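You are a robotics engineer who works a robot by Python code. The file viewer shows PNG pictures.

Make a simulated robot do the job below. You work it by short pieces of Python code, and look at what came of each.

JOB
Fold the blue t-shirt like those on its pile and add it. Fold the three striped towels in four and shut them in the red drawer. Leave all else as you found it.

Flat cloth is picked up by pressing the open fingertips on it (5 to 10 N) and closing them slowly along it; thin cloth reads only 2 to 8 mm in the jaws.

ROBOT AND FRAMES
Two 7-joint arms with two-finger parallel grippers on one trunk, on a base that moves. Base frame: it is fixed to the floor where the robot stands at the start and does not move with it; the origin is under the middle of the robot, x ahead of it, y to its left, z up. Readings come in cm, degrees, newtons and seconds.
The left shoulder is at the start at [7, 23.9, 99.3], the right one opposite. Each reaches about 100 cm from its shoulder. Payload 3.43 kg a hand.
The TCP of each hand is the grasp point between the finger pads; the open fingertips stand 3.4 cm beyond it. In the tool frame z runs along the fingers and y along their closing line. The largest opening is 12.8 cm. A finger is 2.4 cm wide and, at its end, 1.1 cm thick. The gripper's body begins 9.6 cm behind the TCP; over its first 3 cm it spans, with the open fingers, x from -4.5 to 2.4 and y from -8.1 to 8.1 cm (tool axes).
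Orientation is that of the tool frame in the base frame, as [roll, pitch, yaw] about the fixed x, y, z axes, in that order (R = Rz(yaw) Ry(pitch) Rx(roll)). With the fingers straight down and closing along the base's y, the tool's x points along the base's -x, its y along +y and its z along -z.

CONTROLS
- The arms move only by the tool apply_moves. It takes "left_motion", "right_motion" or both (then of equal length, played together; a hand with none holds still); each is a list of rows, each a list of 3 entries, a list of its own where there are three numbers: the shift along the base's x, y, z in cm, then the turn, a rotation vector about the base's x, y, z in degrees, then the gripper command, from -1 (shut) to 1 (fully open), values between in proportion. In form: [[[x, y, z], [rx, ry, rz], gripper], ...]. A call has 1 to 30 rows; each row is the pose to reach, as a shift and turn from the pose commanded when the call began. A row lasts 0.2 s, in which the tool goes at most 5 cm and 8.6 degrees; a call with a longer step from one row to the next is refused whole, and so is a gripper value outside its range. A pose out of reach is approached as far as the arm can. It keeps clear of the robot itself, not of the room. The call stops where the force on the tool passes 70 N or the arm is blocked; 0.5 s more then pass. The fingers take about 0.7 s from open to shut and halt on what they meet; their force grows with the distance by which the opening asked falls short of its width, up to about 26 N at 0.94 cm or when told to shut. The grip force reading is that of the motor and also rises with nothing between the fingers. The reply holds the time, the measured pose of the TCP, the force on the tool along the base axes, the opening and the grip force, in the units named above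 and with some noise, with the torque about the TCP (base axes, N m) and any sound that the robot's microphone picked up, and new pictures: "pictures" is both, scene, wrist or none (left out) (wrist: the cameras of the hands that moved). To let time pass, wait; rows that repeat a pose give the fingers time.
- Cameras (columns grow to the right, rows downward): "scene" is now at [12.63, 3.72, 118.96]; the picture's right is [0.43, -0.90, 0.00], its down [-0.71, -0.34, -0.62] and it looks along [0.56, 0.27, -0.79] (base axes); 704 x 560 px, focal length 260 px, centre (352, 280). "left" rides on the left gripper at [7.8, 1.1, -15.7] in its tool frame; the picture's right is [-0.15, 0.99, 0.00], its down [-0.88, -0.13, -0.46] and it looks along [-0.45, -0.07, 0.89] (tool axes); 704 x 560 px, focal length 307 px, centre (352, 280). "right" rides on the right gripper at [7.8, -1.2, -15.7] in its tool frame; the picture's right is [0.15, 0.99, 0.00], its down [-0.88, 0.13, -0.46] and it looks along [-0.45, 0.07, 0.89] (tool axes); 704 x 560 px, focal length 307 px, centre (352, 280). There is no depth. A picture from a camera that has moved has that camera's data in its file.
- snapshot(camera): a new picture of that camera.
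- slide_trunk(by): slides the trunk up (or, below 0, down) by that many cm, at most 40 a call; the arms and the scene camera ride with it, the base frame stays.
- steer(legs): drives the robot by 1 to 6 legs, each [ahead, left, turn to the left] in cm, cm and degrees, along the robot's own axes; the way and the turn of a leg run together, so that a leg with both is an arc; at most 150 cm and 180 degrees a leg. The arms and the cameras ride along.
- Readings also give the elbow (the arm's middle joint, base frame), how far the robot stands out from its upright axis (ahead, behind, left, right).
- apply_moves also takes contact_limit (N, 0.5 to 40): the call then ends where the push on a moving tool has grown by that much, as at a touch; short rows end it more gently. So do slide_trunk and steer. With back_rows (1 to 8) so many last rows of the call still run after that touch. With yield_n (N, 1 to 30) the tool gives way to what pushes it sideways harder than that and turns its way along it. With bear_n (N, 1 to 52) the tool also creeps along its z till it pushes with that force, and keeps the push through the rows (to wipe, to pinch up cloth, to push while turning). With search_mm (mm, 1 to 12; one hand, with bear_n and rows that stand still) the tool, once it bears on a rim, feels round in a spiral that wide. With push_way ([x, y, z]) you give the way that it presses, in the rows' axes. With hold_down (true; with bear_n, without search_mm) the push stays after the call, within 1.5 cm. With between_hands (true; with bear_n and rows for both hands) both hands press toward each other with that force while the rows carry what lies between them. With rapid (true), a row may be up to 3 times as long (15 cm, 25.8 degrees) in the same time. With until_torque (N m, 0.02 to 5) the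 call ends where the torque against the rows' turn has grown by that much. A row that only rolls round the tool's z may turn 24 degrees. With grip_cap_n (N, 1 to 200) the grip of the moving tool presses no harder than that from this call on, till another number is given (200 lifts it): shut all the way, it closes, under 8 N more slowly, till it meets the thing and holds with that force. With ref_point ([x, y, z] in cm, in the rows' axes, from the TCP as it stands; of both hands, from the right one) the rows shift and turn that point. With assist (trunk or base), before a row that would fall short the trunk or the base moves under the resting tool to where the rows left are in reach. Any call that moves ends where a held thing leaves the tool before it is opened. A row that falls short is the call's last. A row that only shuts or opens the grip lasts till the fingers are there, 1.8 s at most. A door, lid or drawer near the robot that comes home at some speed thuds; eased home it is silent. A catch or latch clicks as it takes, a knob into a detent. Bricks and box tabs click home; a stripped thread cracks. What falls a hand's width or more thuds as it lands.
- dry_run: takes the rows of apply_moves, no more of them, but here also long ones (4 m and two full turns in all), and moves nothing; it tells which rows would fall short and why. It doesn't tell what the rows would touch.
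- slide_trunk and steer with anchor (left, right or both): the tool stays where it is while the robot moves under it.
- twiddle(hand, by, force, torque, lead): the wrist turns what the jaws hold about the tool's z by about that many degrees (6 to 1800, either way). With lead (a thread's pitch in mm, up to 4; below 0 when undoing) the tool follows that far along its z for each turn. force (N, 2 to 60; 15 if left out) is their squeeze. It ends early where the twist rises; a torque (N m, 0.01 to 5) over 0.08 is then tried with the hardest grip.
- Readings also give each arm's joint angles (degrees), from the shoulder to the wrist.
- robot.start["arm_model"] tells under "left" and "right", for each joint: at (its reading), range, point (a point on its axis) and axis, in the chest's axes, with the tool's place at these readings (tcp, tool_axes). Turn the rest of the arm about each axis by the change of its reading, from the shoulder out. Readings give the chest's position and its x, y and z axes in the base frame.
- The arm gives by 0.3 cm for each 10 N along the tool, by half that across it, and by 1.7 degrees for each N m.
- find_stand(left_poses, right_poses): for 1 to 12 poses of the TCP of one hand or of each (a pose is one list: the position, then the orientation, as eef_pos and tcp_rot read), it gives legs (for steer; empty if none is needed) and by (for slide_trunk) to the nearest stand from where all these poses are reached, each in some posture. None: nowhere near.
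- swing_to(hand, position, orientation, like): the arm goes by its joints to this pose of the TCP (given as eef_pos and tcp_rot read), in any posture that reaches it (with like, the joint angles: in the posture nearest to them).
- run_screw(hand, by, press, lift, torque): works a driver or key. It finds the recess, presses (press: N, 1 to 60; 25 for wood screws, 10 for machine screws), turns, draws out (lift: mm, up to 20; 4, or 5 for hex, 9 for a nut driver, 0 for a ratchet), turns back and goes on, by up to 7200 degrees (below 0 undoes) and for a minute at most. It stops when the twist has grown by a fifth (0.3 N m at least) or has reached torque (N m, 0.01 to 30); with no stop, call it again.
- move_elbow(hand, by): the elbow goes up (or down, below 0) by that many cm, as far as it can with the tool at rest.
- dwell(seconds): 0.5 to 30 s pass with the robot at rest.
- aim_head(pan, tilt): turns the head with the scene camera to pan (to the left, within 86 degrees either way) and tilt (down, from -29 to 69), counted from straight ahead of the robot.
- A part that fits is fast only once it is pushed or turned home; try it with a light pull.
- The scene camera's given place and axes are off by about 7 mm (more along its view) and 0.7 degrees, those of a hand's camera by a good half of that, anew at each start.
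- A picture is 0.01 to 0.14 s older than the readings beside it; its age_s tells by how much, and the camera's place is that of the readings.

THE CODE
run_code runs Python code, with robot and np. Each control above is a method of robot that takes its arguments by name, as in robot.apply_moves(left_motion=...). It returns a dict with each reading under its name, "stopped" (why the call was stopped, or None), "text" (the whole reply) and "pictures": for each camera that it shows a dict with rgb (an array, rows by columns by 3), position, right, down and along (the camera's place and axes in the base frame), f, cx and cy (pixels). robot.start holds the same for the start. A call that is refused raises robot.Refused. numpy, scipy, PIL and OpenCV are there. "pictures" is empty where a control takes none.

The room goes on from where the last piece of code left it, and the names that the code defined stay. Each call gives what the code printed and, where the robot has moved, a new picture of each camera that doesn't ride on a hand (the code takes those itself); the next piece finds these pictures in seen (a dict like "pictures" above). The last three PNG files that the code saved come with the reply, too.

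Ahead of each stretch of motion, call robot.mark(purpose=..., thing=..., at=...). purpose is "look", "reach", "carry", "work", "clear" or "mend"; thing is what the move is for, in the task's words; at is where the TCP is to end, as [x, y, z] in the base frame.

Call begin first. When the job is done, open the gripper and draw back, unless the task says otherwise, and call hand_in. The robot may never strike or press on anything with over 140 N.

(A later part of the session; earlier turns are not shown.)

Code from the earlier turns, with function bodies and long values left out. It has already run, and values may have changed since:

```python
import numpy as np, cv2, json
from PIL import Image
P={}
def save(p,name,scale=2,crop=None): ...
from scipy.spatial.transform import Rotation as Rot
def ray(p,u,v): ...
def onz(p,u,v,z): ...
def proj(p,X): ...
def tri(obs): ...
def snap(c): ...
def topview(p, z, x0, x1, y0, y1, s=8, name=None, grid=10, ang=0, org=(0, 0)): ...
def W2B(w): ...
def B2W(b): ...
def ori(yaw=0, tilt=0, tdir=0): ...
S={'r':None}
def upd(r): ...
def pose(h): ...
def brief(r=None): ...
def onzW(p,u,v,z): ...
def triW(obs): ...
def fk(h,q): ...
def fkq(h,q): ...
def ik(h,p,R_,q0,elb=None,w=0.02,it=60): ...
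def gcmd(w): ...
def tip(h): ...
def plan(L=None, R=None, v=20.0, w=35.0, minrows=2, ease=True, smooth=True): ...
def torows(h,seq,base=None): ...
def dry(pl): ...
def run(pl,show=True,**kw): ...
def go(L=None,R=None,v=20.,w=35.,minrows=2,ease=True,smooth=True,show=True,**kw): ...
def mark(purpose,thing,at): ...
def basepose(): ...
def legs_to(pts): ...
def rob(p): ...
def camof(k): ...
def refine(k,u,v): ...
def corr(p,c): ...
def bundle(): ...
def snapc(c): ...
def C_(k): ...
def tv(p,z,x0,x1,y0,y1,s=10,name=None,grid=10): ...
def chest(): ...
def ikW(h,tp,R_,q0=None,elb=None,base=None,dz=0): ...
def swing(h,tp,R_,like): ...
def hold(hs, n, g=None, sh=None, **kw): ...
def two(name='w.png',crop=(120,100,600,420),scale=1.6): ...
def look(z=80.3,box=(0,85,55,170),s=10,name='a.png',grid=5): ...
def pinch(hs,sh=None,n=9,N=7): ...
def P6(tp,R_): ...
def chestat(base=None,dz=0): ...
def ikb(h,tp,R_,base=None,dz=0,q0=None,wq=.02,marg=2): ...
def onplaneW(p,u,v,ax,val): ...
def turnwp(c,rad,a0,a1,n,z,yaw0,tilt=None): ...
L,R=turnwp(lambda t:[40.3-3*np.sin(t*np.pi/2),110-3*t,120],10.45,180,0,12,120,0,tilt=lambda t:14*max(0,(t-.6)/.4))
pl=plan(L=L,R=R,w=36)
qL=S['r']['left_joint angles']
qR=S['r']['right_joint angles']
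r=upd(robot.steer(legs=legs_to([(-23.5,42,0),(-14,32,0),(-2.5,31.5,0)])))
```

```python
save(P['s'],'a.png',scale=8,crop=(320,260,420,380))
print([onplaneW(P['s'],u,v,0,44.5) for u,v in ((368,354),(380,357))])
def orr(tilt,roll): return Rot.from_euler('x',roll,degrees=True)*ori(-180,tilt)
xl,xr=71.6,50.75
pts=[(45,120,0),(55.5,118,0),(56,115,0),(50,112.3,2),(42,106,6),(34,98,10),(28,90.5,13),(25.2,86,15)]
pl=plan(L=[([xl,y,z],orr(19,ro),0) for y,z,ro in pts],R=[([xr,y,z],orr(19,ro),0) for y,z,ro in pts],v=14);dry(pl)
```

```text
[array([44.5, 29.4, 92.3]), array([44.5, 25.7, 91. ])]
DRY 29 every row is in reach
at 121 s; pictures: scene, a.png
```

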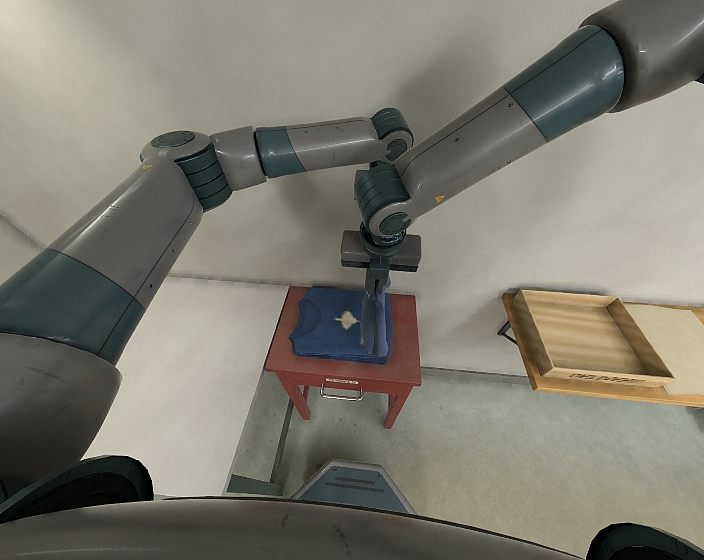

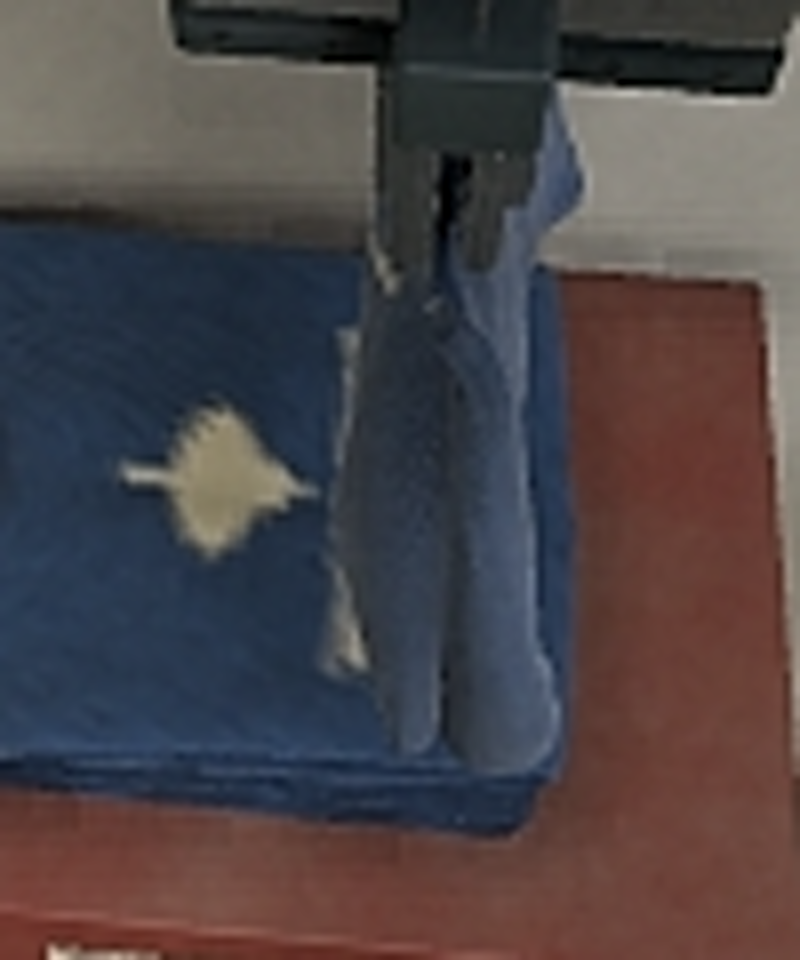

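```python
pts=[(46,120),(56,119),(58,115.5)]
pl=plan(L=[([xl,y,z],orr(19,0),0) for y,z in pts],R=[([xr,y,z],orr(19,0),0) for y,z in pts],v=13);dry(pl)
r=run(pl,contact_limit=None) if False else run(pl)
two(crop=(0,0,704,420),scale=1.1)
P['s']=snapc('scene');save(P['s'],'a.png',scale=5,crop=(230,200,430,400))
```

```text
DRY 15 every row is in reach
t 125.4 stopped: None
  left pos [ 70.4  58.  118.8] z [ 0.33 -0.   -0.95] y [-0. -1.  0.] F [-0.4 -1.1 -0.4] open 0.78 gf 19.4 elb [ 38.  81. 143.] q [85, 44, -88, 92, 71, -76, -129]
  right pos [ 49.6  57.9 118.7] z [ 0.33  0.   -0.94] y [-0. -1. -0.] F [ 0.8 -1.7 -1.4] open 0.69 gf 19.9 elb [ 42.  26. 152.] q [102, -23, -109, 79, -94, 73, 104]
  base [-2.7 30.1] -0.2 out [77.0, 30.0, 59.0, 32.0] chest z 145.53
  >> left joints allow a turn about the tool's z of: [40.0, -310.0]
  >> right joints allow a turn about the tool's z of: [70.0, -270.0]
at 126 s; pictures: scene, w.png, a.png
```

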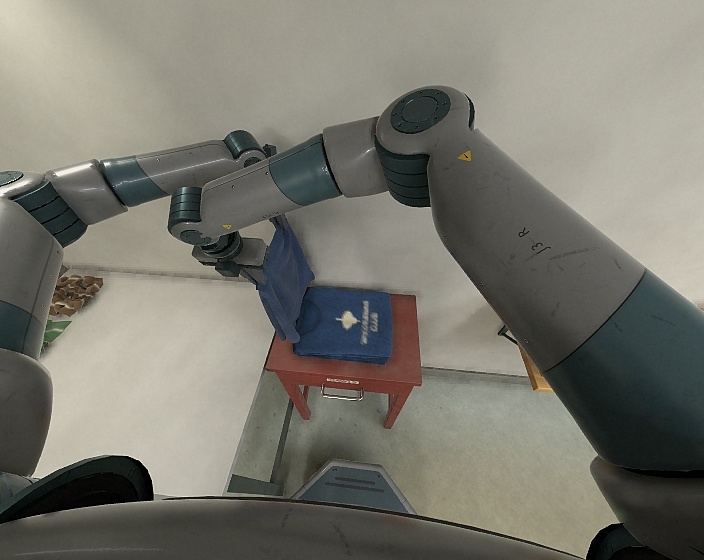

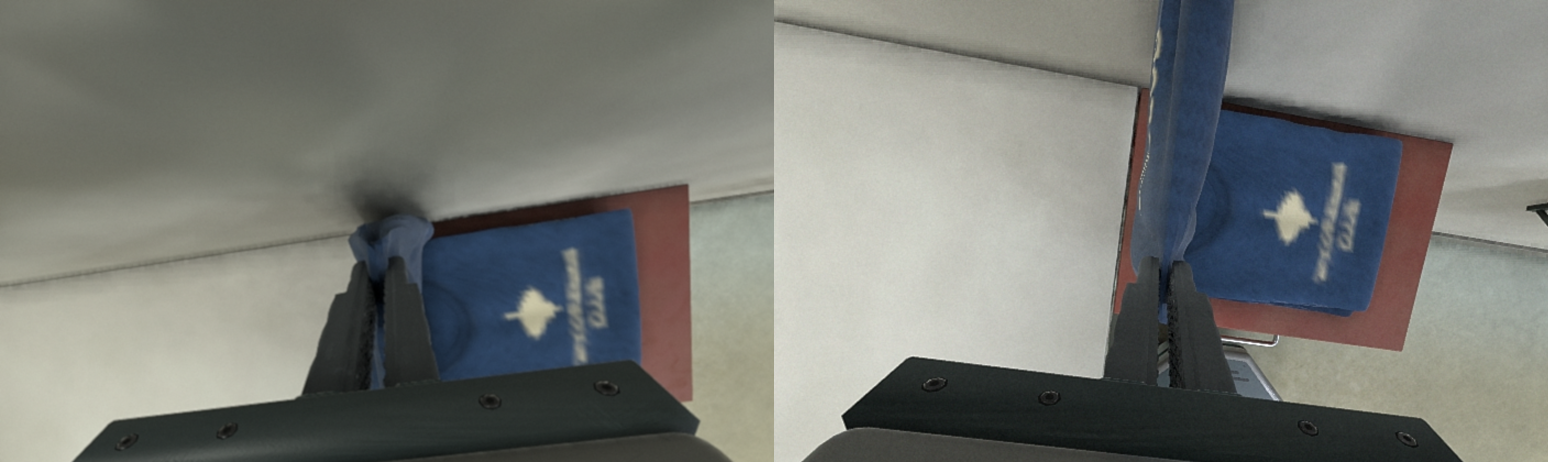

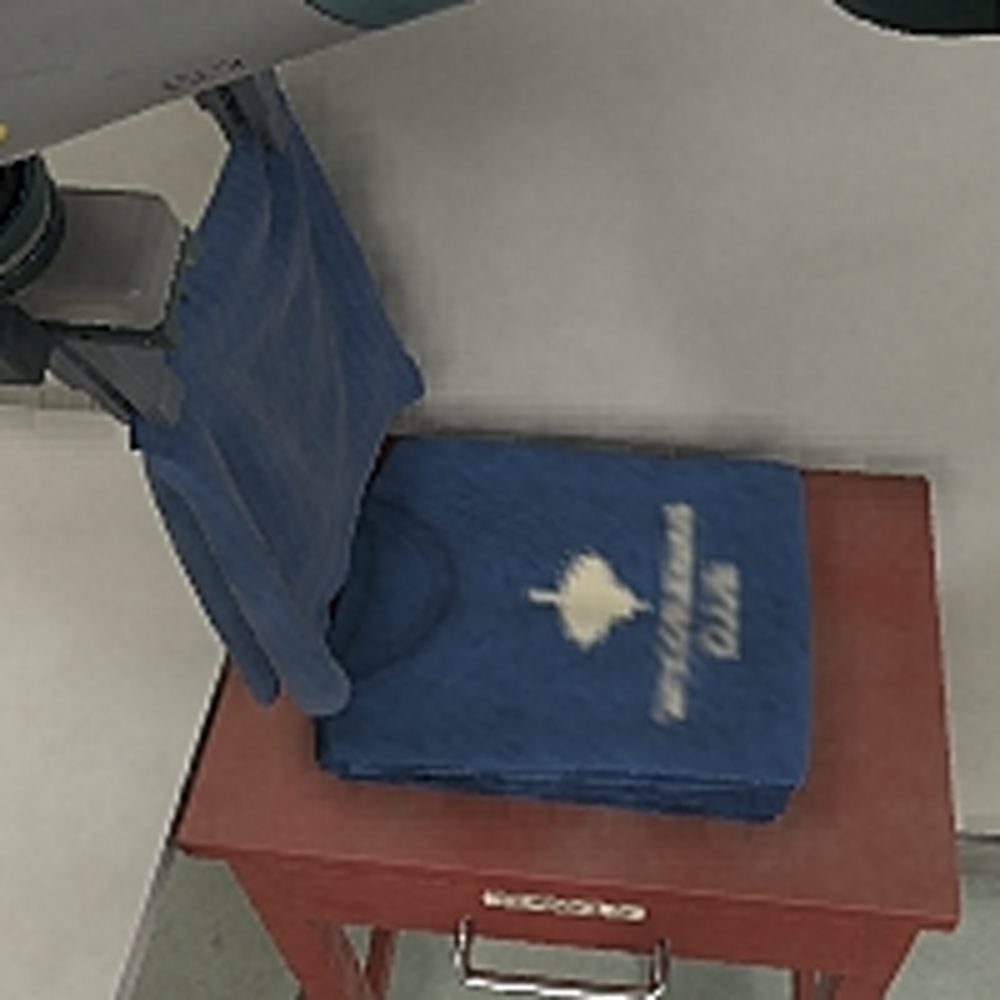

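```python
for y in (53.5,54.5,55.5): print(y,onplaneW(P['s'],298,342,1,y),onplaneW(P['s'],314,278,1,y))
for y in (57.5,58.5,59.5): print(y,onplaneW(P['s'],283,340,1,y))
save(P['l'],'b.png',scale=6,crop=(280,160,440,300))
print(triW([(P['s'],314,277),(P['l'],393,207)]))
```

```text
53.5 [50.6 53.5 83.2] [79.4 53.5 83.6]
54.5 [52.4 54.5 79.6] [82.4 54.5 80. ]
55.5 [54.1 55.5 75.9] [85.5 55.5 76.3]
57.5 [48.9 57.5 87.1]
58.5 [50.4 58.5 84.2]
59.5 [51.8 59.5 81.2]
(array([76. , 52.1, 88.3]), [0.19, 0.19])
at 126 s; pictures: b.png
```

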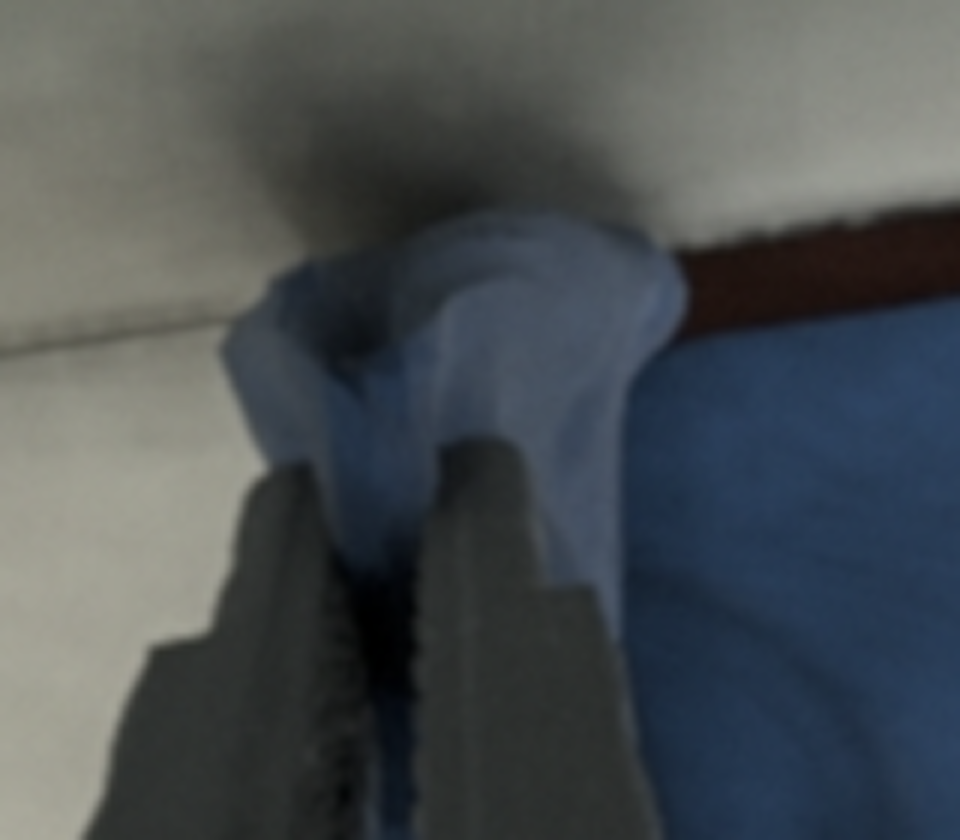

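```python
xl,xr=71.1,50.25
pts=[(57.6,112,0),(52,110.2,1),(44,106,5),(35,99,10),(29,91.8,13),(26.5,87.8,15)]
pl=plan(L=[([xl,y,z],orr(18,ro),0) for y,z,ro in pts],R=[([xr,y,z],orr(18,ro),0) for y,z,ro in pts],v=11);dry(pl)
r=run(pl)
two(crop=(0,0,704,420),scale=1.1)
P['s']=snapc('scene');save(P['s'],'a.png',scale=5,crop=(250,220,450,420))
tv(P['s'],85,35,85,5,75,s=14,grid=5,name='b.png')
```

```text
DRY 23 every row is in reach
t 132.1 stopped: None
  left pos [70.  25.6 91. ] z [ 0.31  0.25 -0.92] y [ 0.   -0.97 -0.26] F [-1.2 -0.8  1.9] open 0.78 gf 19.5 elb [ 41.  42. 127.] q [64, -12, -101, 36, 53, -69, -120]
  right pos [49.1 25.6 91. ] z [ 0.31  0.24 -0.92] y [-0.   -0.97 -0.25] F [ 1.3 -1.2 -1. ] open 0.69 gf 19.1 elb [ 42.  -8. 131.] q [72, 23, -122, 107, -147, 50, 114]
  base [-2.7 30.1] -0.2 out [77.0, 30.0, 31.0, 46.0] chest z 145.65
  >> left joints allow a turn about the tool's z of: [50.0, -310.0]
  >> right joints allow a turn about the tool's z of: [130.0, -310.0]
at 132 s; pictures: scene, w.png, a.png, b.png
```

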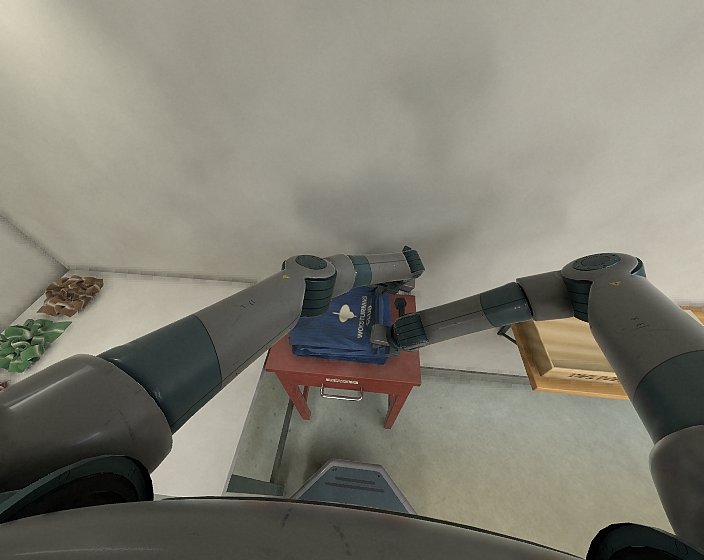

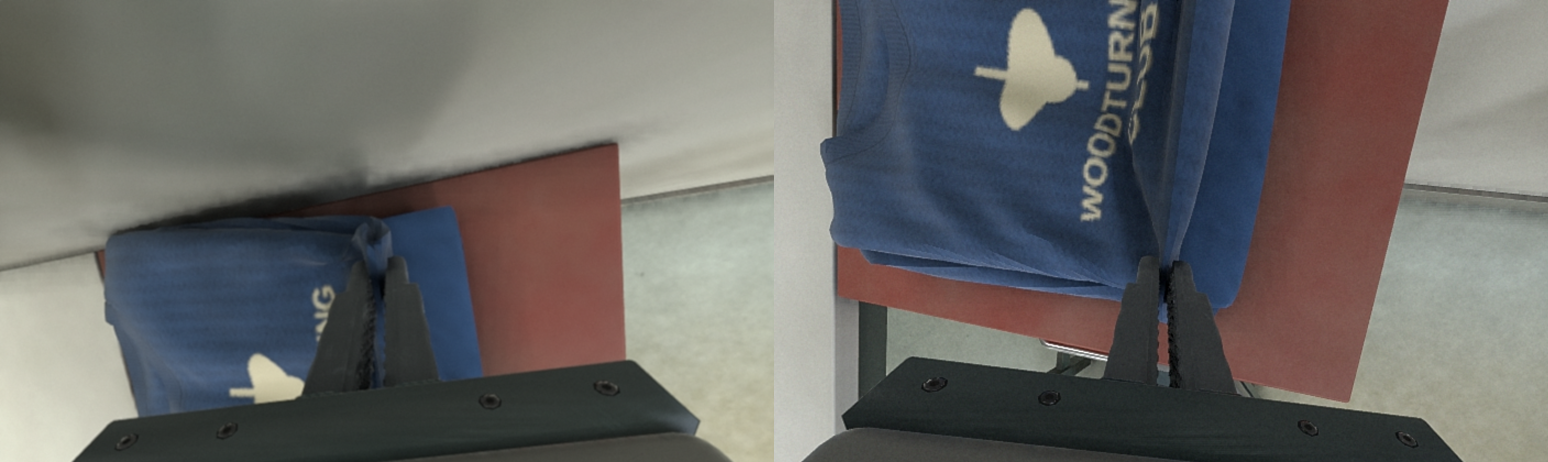

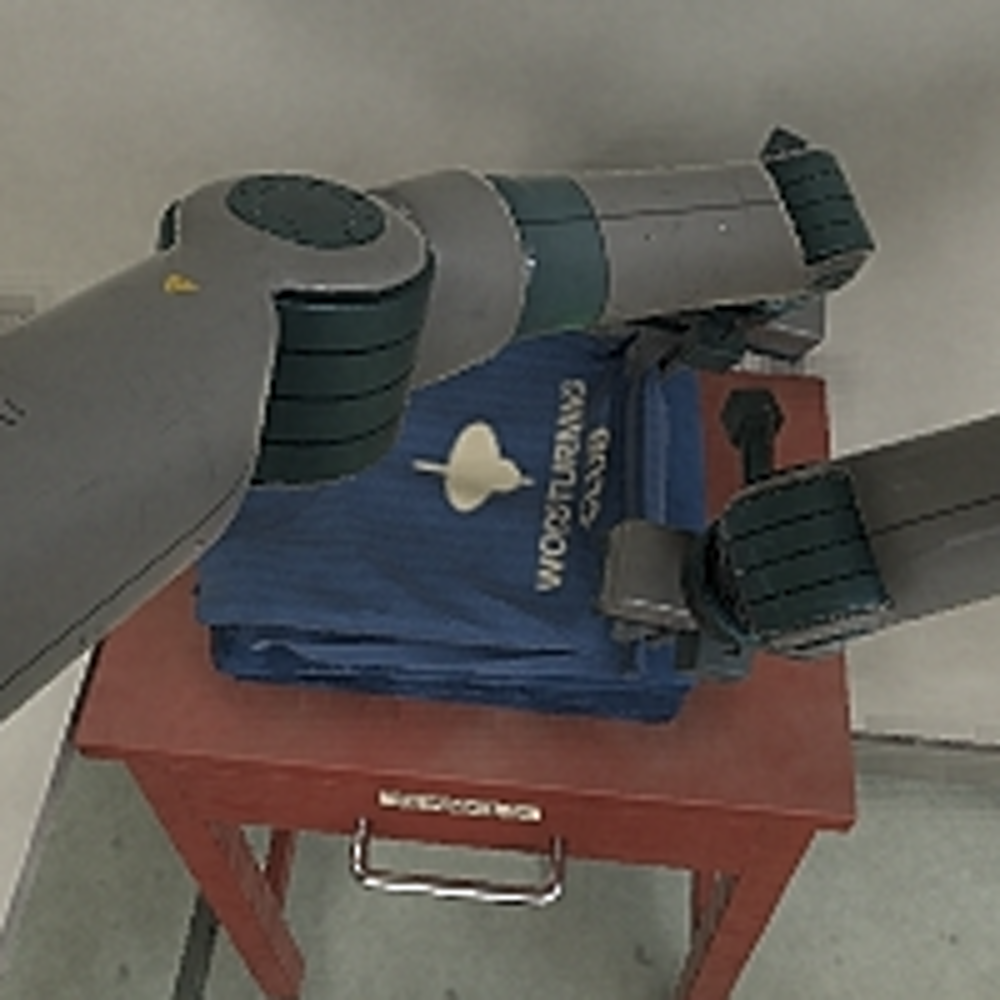

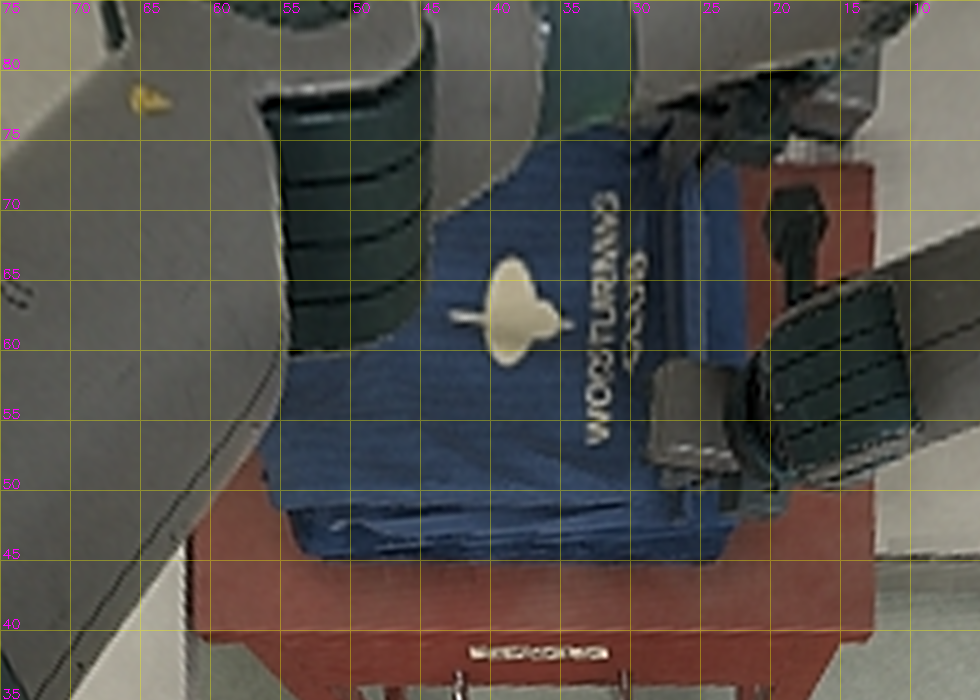

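```python
pl=plan(L=[([70.9,24.9,85.6],orr(20,16),0)],R=[([50.1,24.9,85.6],orr(20,16),0)],v=8);dry(pl)
r=run(pl,show=False)
mark('clear','blue t-shirt',[62,25,98])
pl=plan(L=[([70.7,23.2,85.9],orr(21,15),4),([69,22,90],orr(21,8),5),([63,28,99],orr(15,0),6)],R=[([49.9,23.2,85.9],orr(21,15),4),([48,21,90],orr(21,8),5),([41,14,99],orr(15,0),6)],v=14);dry(pl)
r=run(pl)
two(crop=(0,0,704,420),scale=1.1)
P['s']=snapc('scene');save(P['s'],'a.png',scale=5,crop=(250,220,450,420))
tv(P['s'],85,35,85,5,75,s=14,grid=5,name='b.png')
```

```text
DRY 4 every row is in reach
DRY 10 every row is in reach
t 136.9 stopped: None
  left pos [ 61.9  28.  102.3] z [ 0.26  0.   -0.97] y [-0. -1. -0.] F [-1.1 -1.3  0.4] open 5.91 gf 0.1 elb [ 45.  59. 132.] q [72, 12, -95, 86, 57, -77, -100]
  right pos [ 40.2  13.8 102.2] z [ 0.25 -0.   -0.97] y [-0. -1.  0.] F [ 0.3 -0.8 -0.5] open 6.09 gf 0.1 elb [ 40. -16. 140.] q [84, 34, -125, 134, -137, 73, 113]
  base [-2.7 30.1] -0.2 out [70.0, 30.0, 36.0, 54.0] chest z 145.55
  >> left joints allow a turn about the tool's z of: [80.0, -300.0]
  >> right joints allow a turn about the tool's z of: [120.0, -300.0]
at 137 s; pictures: scene, w.png, a.png, b.png
```

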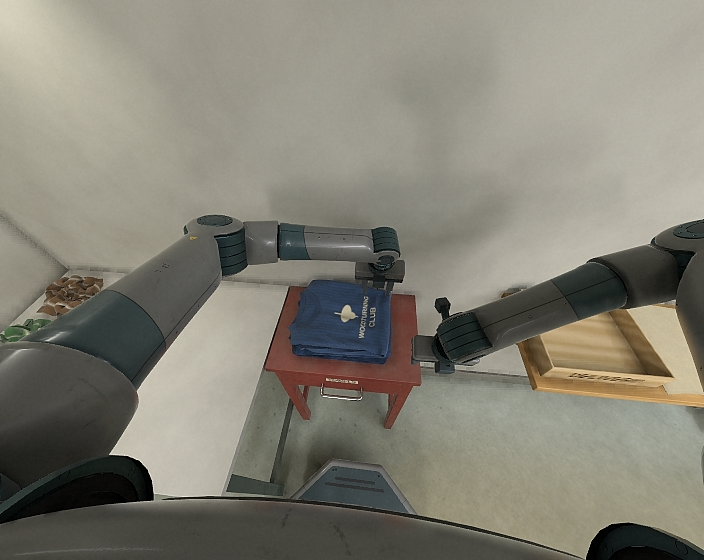

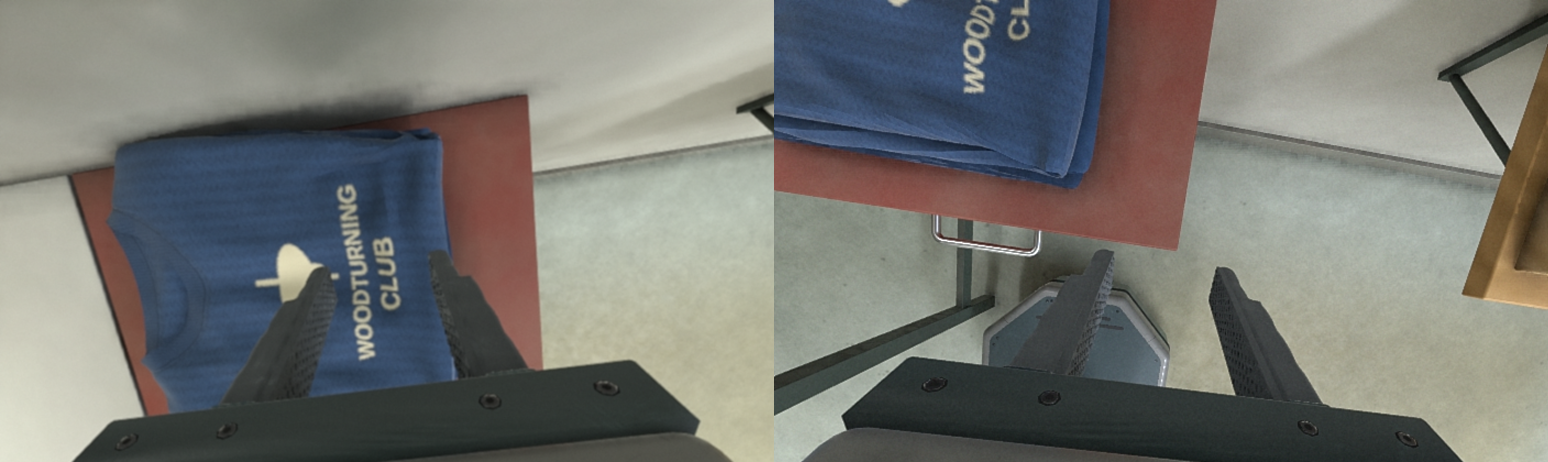

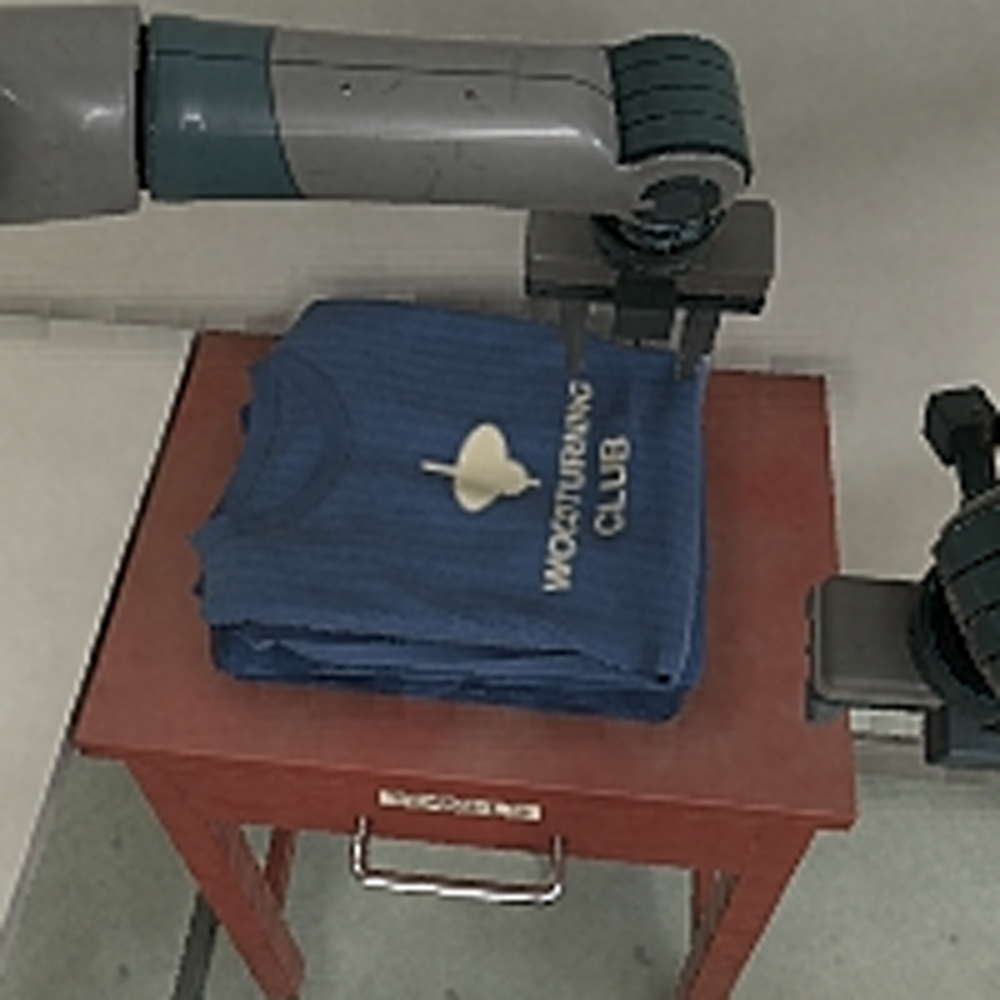

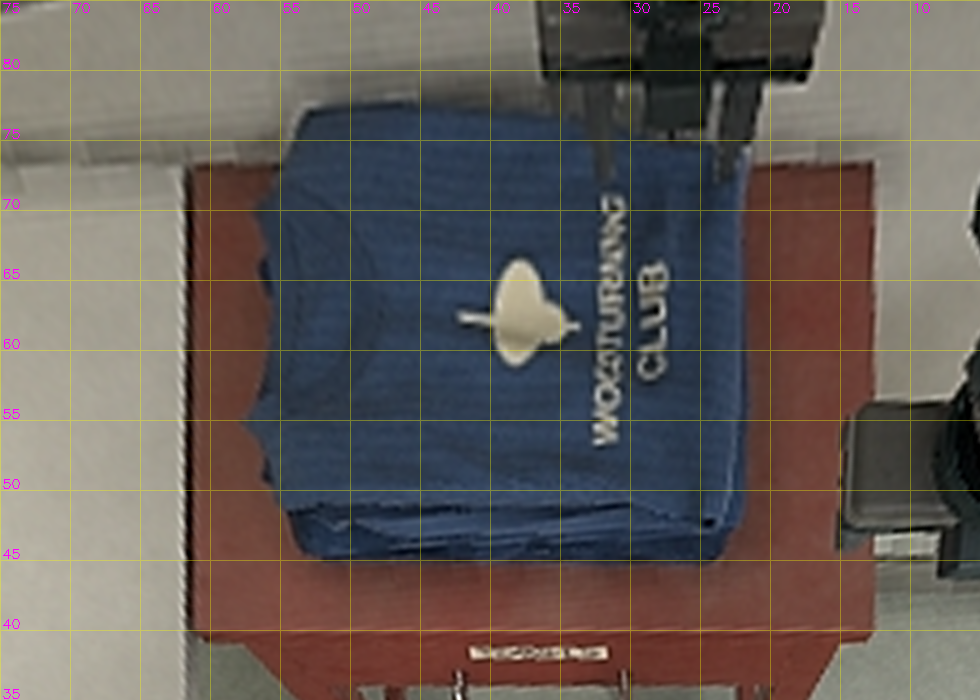

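```python
P['pile_done']=P['s']
save(C_('s2'),'c.png',scale=8,crop=(120,140,240,210))
print('label/front',triW([(C_('s0'),344.5,261),(C_('s1'),477.5,352),(C_('l0'),169,278)]), 'drawer corners',triW([(C_('s0'),397.5,317),(C_('s1'),517,449),(C_('l0'),112,249)]),triW([(C_('l0'),387,263),(C_('l1'),374,215),(C_('r2'),502,260)]))
mark('reach','red drawer',[38.9,37.3,68.4])
r=upd(robot.steer(legs=legs_to([(-16,36,0),(-24,56,0)])));brief()
oh=ori(-90,30);zt=oh.apply([0,0,1]);bar=np.array([38.1,37.3,69.7])
pl=plan(L=[([30,70,100],ori(-120,5),6),([22,84,100],ori(-70,0),6)],R=[([27,38,86],ori(-120,22),4),(bar-zt*6,oh,3.6)],v=18,w=38);dry(pl)
```

```text
label/front (array([41.9, 32.1, 75. ]), [0.39, 0.4, 0.78]) drawer corners (array([43.8, 17.3, 63.3]), [0.41, 0.3, 0.7]) (array([42.2, 57.6, 65.9]), [0.24, 0.1, 0.2])
t 140.0 stopped: None
  left pos [ 40.6  53.9 102.3] z [ 0.26 -0.   -0.96] y [-0. -1.  0.] F [-0.6 -1.1  0.2] open 5.91 gf 0.1 elb [ 23.  85. 132.] q [72, 12, -95, 86, 57, -77, -100]
  right pos [ 18.8  39.6 102.2] z [ 0.26 -0.01 -0.97] y [ 0.   -1.    0.01] F [ 0.3 -1.2 -0.6] open 6.09 gf 0.1 elb [ 19.  10. 140.] q [84, 34, -125, 134, -138, 73, 113]
  base [-24.   56.4] -0.2 out [70.0, 30.0, 37.0, 54.0] chest z 145.56
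DRY 17 right hand would fall short: row 16, 17 (row 16: joint 5 at its end (1 is at the shoulder); short by 0.8 cm and 2.0 degrees; another posture of the arm reaches the last pose; with assist the robot looks for a place from which the rows are in reach)
at 140 s; pictures: scene, c.png
```

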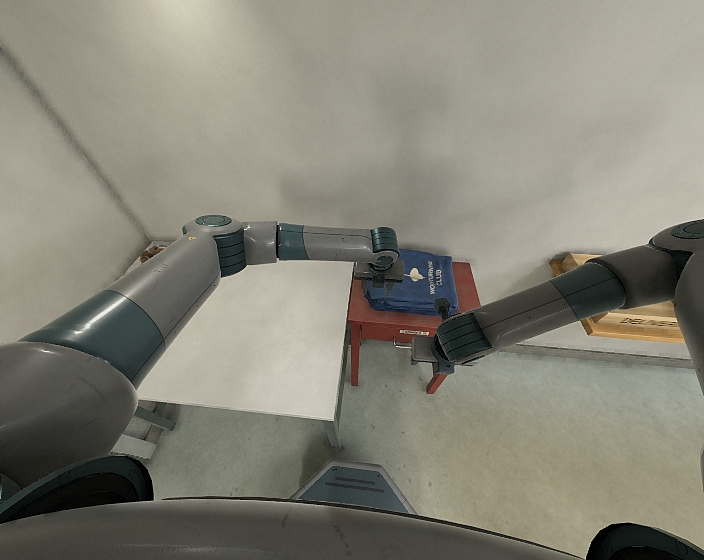

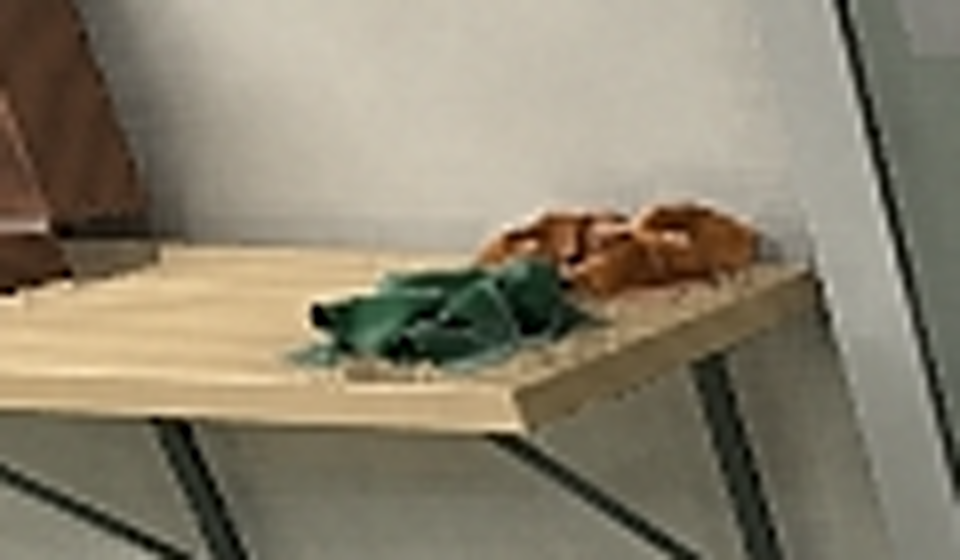

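```python
oh=ori(90,30);zt=oh.apply([0,0,1])
q0=np.array(S['r']['right_joint angles']);c,M=chest()
for tp in (bar-zt*8+[0,0,3],bar+zt*1.5,bar+zt*1.5-[25,0,0]):
    q,e,pts=ikb('right',tp,oh,q0=[45,30,-80,90,30,-50,0]);print(tp.round(1),q.round(0),round(e,2),pts[3].round(0))
q,e,pts=ikb('right',[30,37.3,80],oh,q0=[45,30,-80,90,30,-50,0]);qpre=q;print(q.round(0))
for t in np.linspace(0,1,9):
    x,Rm,pp,_=fkq('right',q0+(q-q0)*t);print('      tip',B2W(M@(x+Rm[:,2]*3.4)+c).round(0),'elb',B2W(M@pp[3]+c).round(0),'wr',B2W(M@pp[5]+c).round(0))
```

```text
[34.1 37.3 79.6] [ 42.  35. -90.  95.  13. -60.  -7.] 0.0 [  7.  10. 118.]
[38.8 37.3 68.4] [ 39.  23. -91.  63.  13. -41.  -9.] 0.0 [  8.  18. 114.]
[13.8 37.3 68.4] [ 20.  35. -93.  95. -14. -61.   9.] 0.0 [ -5.  10. 111.]
[ 39.  37. -91. 101.   9. -64.  -4.]
      tip [20. 40. 99.] elb [ 19.  10. 140.] wr [ 12.  40. 125.]
      tip [10. 46. 97.] elb [ 19.  10. 136.] wr [ 14.  40. 123.]
      tip [ 5. 54. 99.] elb [ 18.  10. 133.] wr [ 15.  41. 120.]
      tip [  6.  62. 103.] elb [ 16.  10. 130.] wr [ 15.  41. 118.]
      tip [ 13.  66. 106.] elb [ 15.   9. 127.] wr [ 16.  41. 115.]
      tip [ 24.  66. 105.] elb [ 13.   9. 124.] wr [ 17.  41. 112.]
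      tip [33. 59. 99.] elb [ 10.   9. 122.] wr [ 17.  40. 110.]
      tip [35. 49. 89.] elb [  8.   9. 119.] wr [ 17.  39. 107.]
      tip [30. 37. 80.] elb [  6.   9. 117.] wr [ 17.  37. 103.]
at 140 s; pictures: none, as the robot has not moved
```

```python
go(L=[([30,72,101],ori(-120,5),5),([20,86,101],ori(-60,0),5)],v=20,w=40,show=False)
swing('right',[30,37.3,80],oh,qpre);brief()
P['r']=snapc('right');P['s']=snapc('scene')
im=P['r']['rgb'].copy()
for y in (30.6,37.3,44):
    u,v=proj(P['r'],W2B([38.1,y,69.7]));cv2.circle(im,(int(u),int(v)),3,(0,255,0),-1)
Image.fromarray(cv2.resize(im,None,fx=2,fy=2,interpolation=cv2.INTER_CUBIC)).save('a.png')
```

```text
t 150.1 stopped: None
  left pos [ 20.1  85.9 104.4] z [ 0. -0. -1.] y [ 0.87  0.49 -0.  ] F [ 0.2 -0.6 -0.4] open 4.92 gf 0.1 elb [  3. 115. 131.] q [52, 60, -74, 126, 65, -87, 5]
  right pos [28.3 37.4 83. ] z [ 0.5  -0.   -0.87] y [-0.87 -0.   -0.5 ] F [ 0.2 -2.3 -1.5] open 6.09 gf 0.1 elb [  5.   9. 117.] q [39, 37, -90, 102, 9, -64, -4]
  base [-24.   56.4] -0.2 out [58.0, 30.0, 67.0, 54.0] chest z 145.52
at 150 s; pictures: scene, a.png
```

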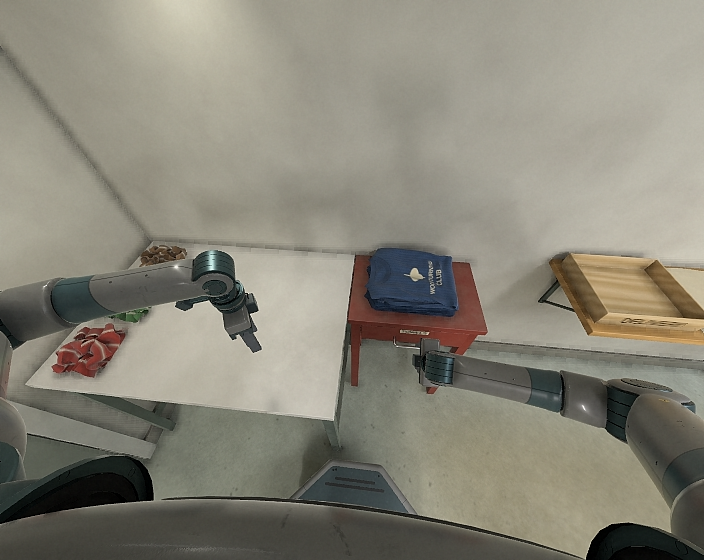

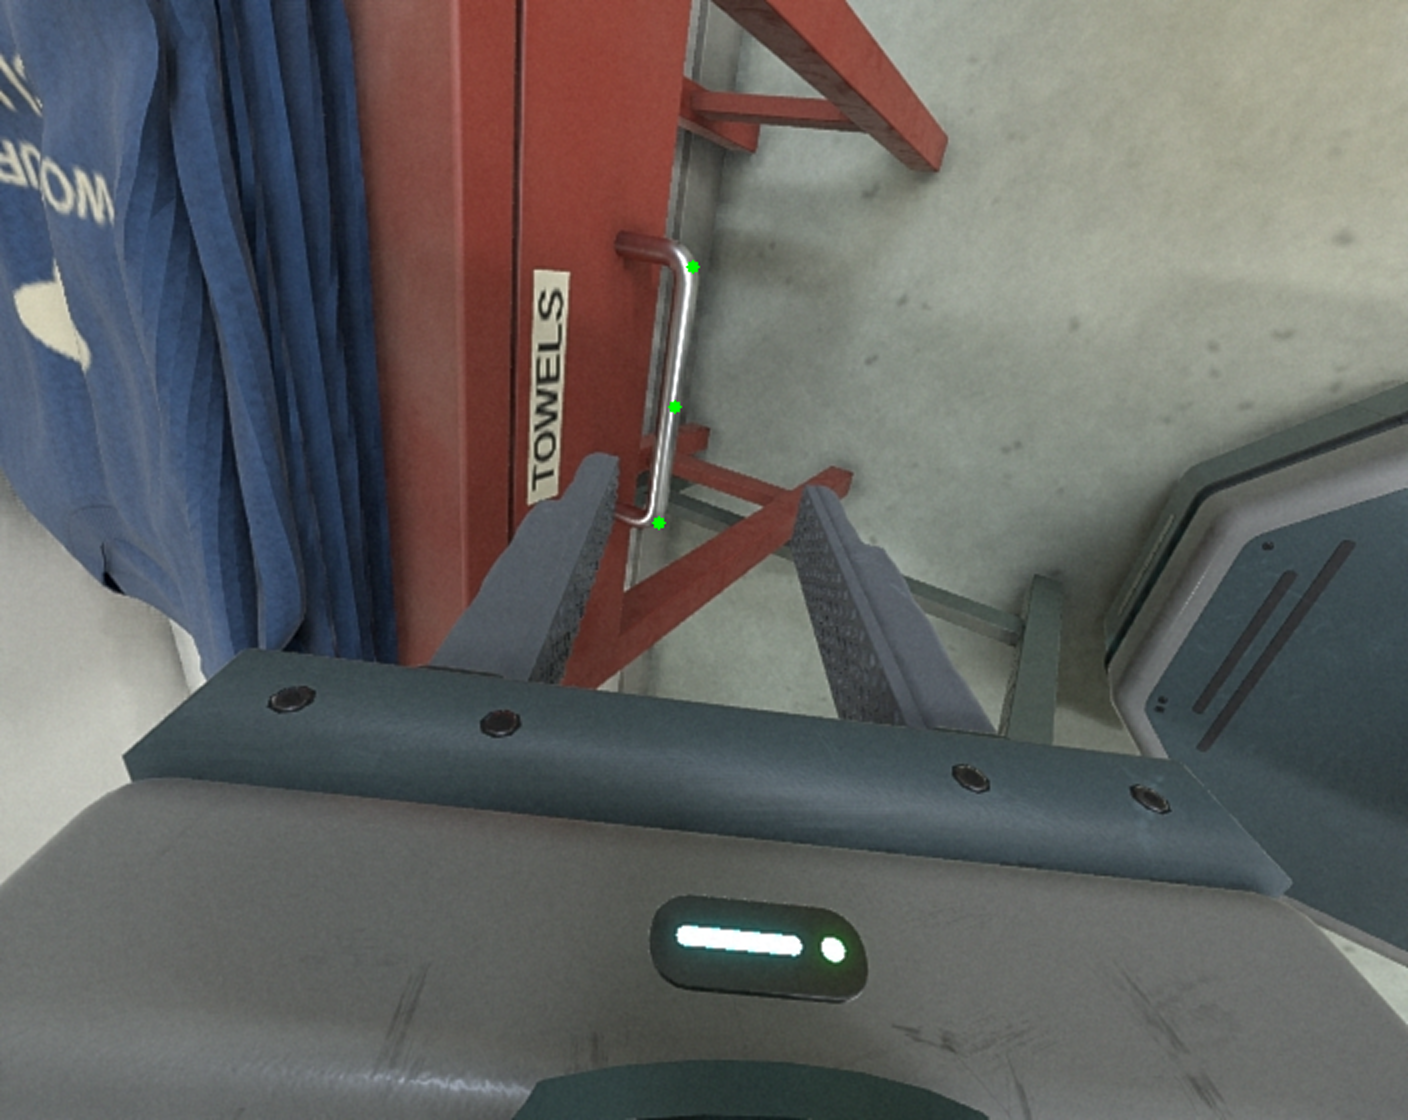

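```python
bar=np.array([38.3,37.3,69.7])
go(R=[(bar-zt*4,oh,3.2),(bar+zt*1.6,oh,3.2)],v=14,show=False)
hold(['right'],4,g={'right':(3.2,0)});brief()
if 0.5<S['r']['right_opening']<1.6:
    mark('work','red drawer',tip('right')-[20,0,0])
    t0=tip('right')
    go(R=[(t0-[2,0,0],None,0),(t0-[19,0,0],None,0)],v=9,yield_n=8)
P['r']=snapc('right');save(P['r'],'a.png',scale=1.5)
```

```text
t 154.0 stopped: None
  left pos [ 20.1  85.9 104.4] z [ 0. -0. -1.] y [ 0.87  0.49 -0.  ] F [ 0.3 -0.4 -0.4] open 4.92 gf 0.0 elb [  3. 115. 131.] q [52, 60, -74, 126, 65, -87, 5]
  right pos [37.4 37.3 71.3] z [ 0.5  -0.   -0.87] y [-0.87 -0.   -0.5 ] F [ 0.7 -0.5 -1.5] open 1.17 gf 25.9 elb [  8.  18. 114.] q [38, 23, -90, 63, 13, -41, -11]
  base [-24.   56.4] -0.2 out [65.0, 30.0, 67.0, 45.0] chest z 145.52
  >> right joints allow a turn about the tool's z of: [230.0, -210.0]
t 157.1 stopped: None
  left pos [ 20.2  85.9 104.3] z [-0. -0. -1.] y [ 0.87  0.49 -0.  ] F [ 0.3 -0.3 -0.3] open 4.92 gf 0.1 elb [  3. 115. 131.] q [52, 60, -74, 127, 65, -87, 5]
  right pos [19.4 37.3 71.3] z [ 0.51  0.   -0.86] y [-0.86 -0.   -0.51] F [17.9 -0.1 -1.7] open 1.17 gf 26.4 elb [ -3.  11. 111.] q [22, 33, -87, 90, -8, -56, 2]
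  base [-24.   56.4] -0.2 out [51.0, 30.0, 67.0, 52.0] chest z 145.52
  >> right joints allow a turn about the tool's z of: [230.0, -220.0]
at 157 s; pictures: scene, a.png
```

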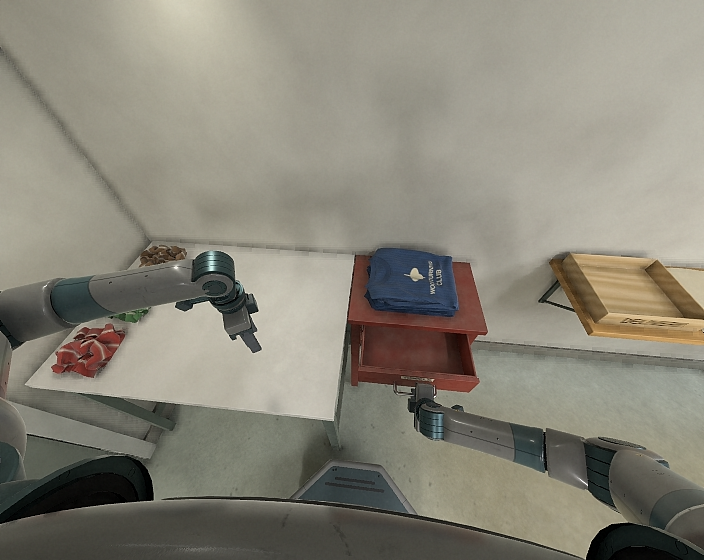

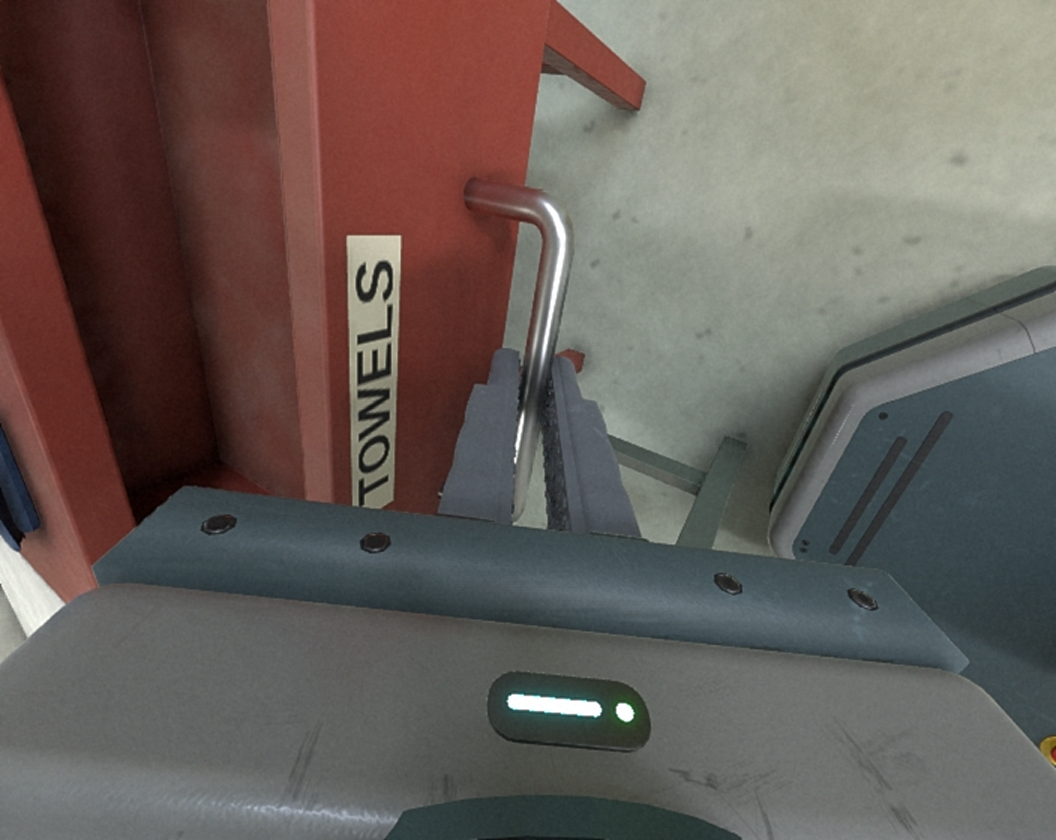

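```python
rows=[[W2B([-(i+1)*1.0,0,0]).round(3).tolist(),[0,0,0],-1] for i in range(9)]
r=upd(robot.apply_moves(right_motion=rows,contact_limit=12));brief()
P['r']=snapc('right');save(P['r'],'a.png',scale=1.5)
```

```text
t 160.7 stopped: stopped in row 8 (right hand): the force on the tool changed by as much as was asked; the commanded pose now lies on the row's line, as far along as the tool got
  left pos [ 20.   85.8 104.4] z [ 0. -0. -1.] y [ 0.87  0.49 -0.  ] F [-0.1  0.2  0.7] open 4.92 gf 0.0 elb [  3. 115. 131.] q [52, 60, -74, 126, 65, -87, 5]
  right pos [13.4 37.3 71.3] z [ 0.52  0.   -0.86] y [-0.86 -0.01 -0.52] F [ 4.4 -1.9 -1.5] open 1.17 gf 26.3 elb [ -6.  10. 110.] q [17, 35, -87, 94, -15, -59, 5]
  base [-24.   56.4] -0.2 out [51.0, 30.0, 67.0, 53.0] chest z 145.59
  >> right joints allow a turn about the tool's z of: [230.0, -220.0]
  >> stopped in row 8 (right hand): the force on the tool changed by as much as was asked; the commanded pose now lies on the row's line, as far along as the tool got
at 161 s; pictures: scene, a.png
```

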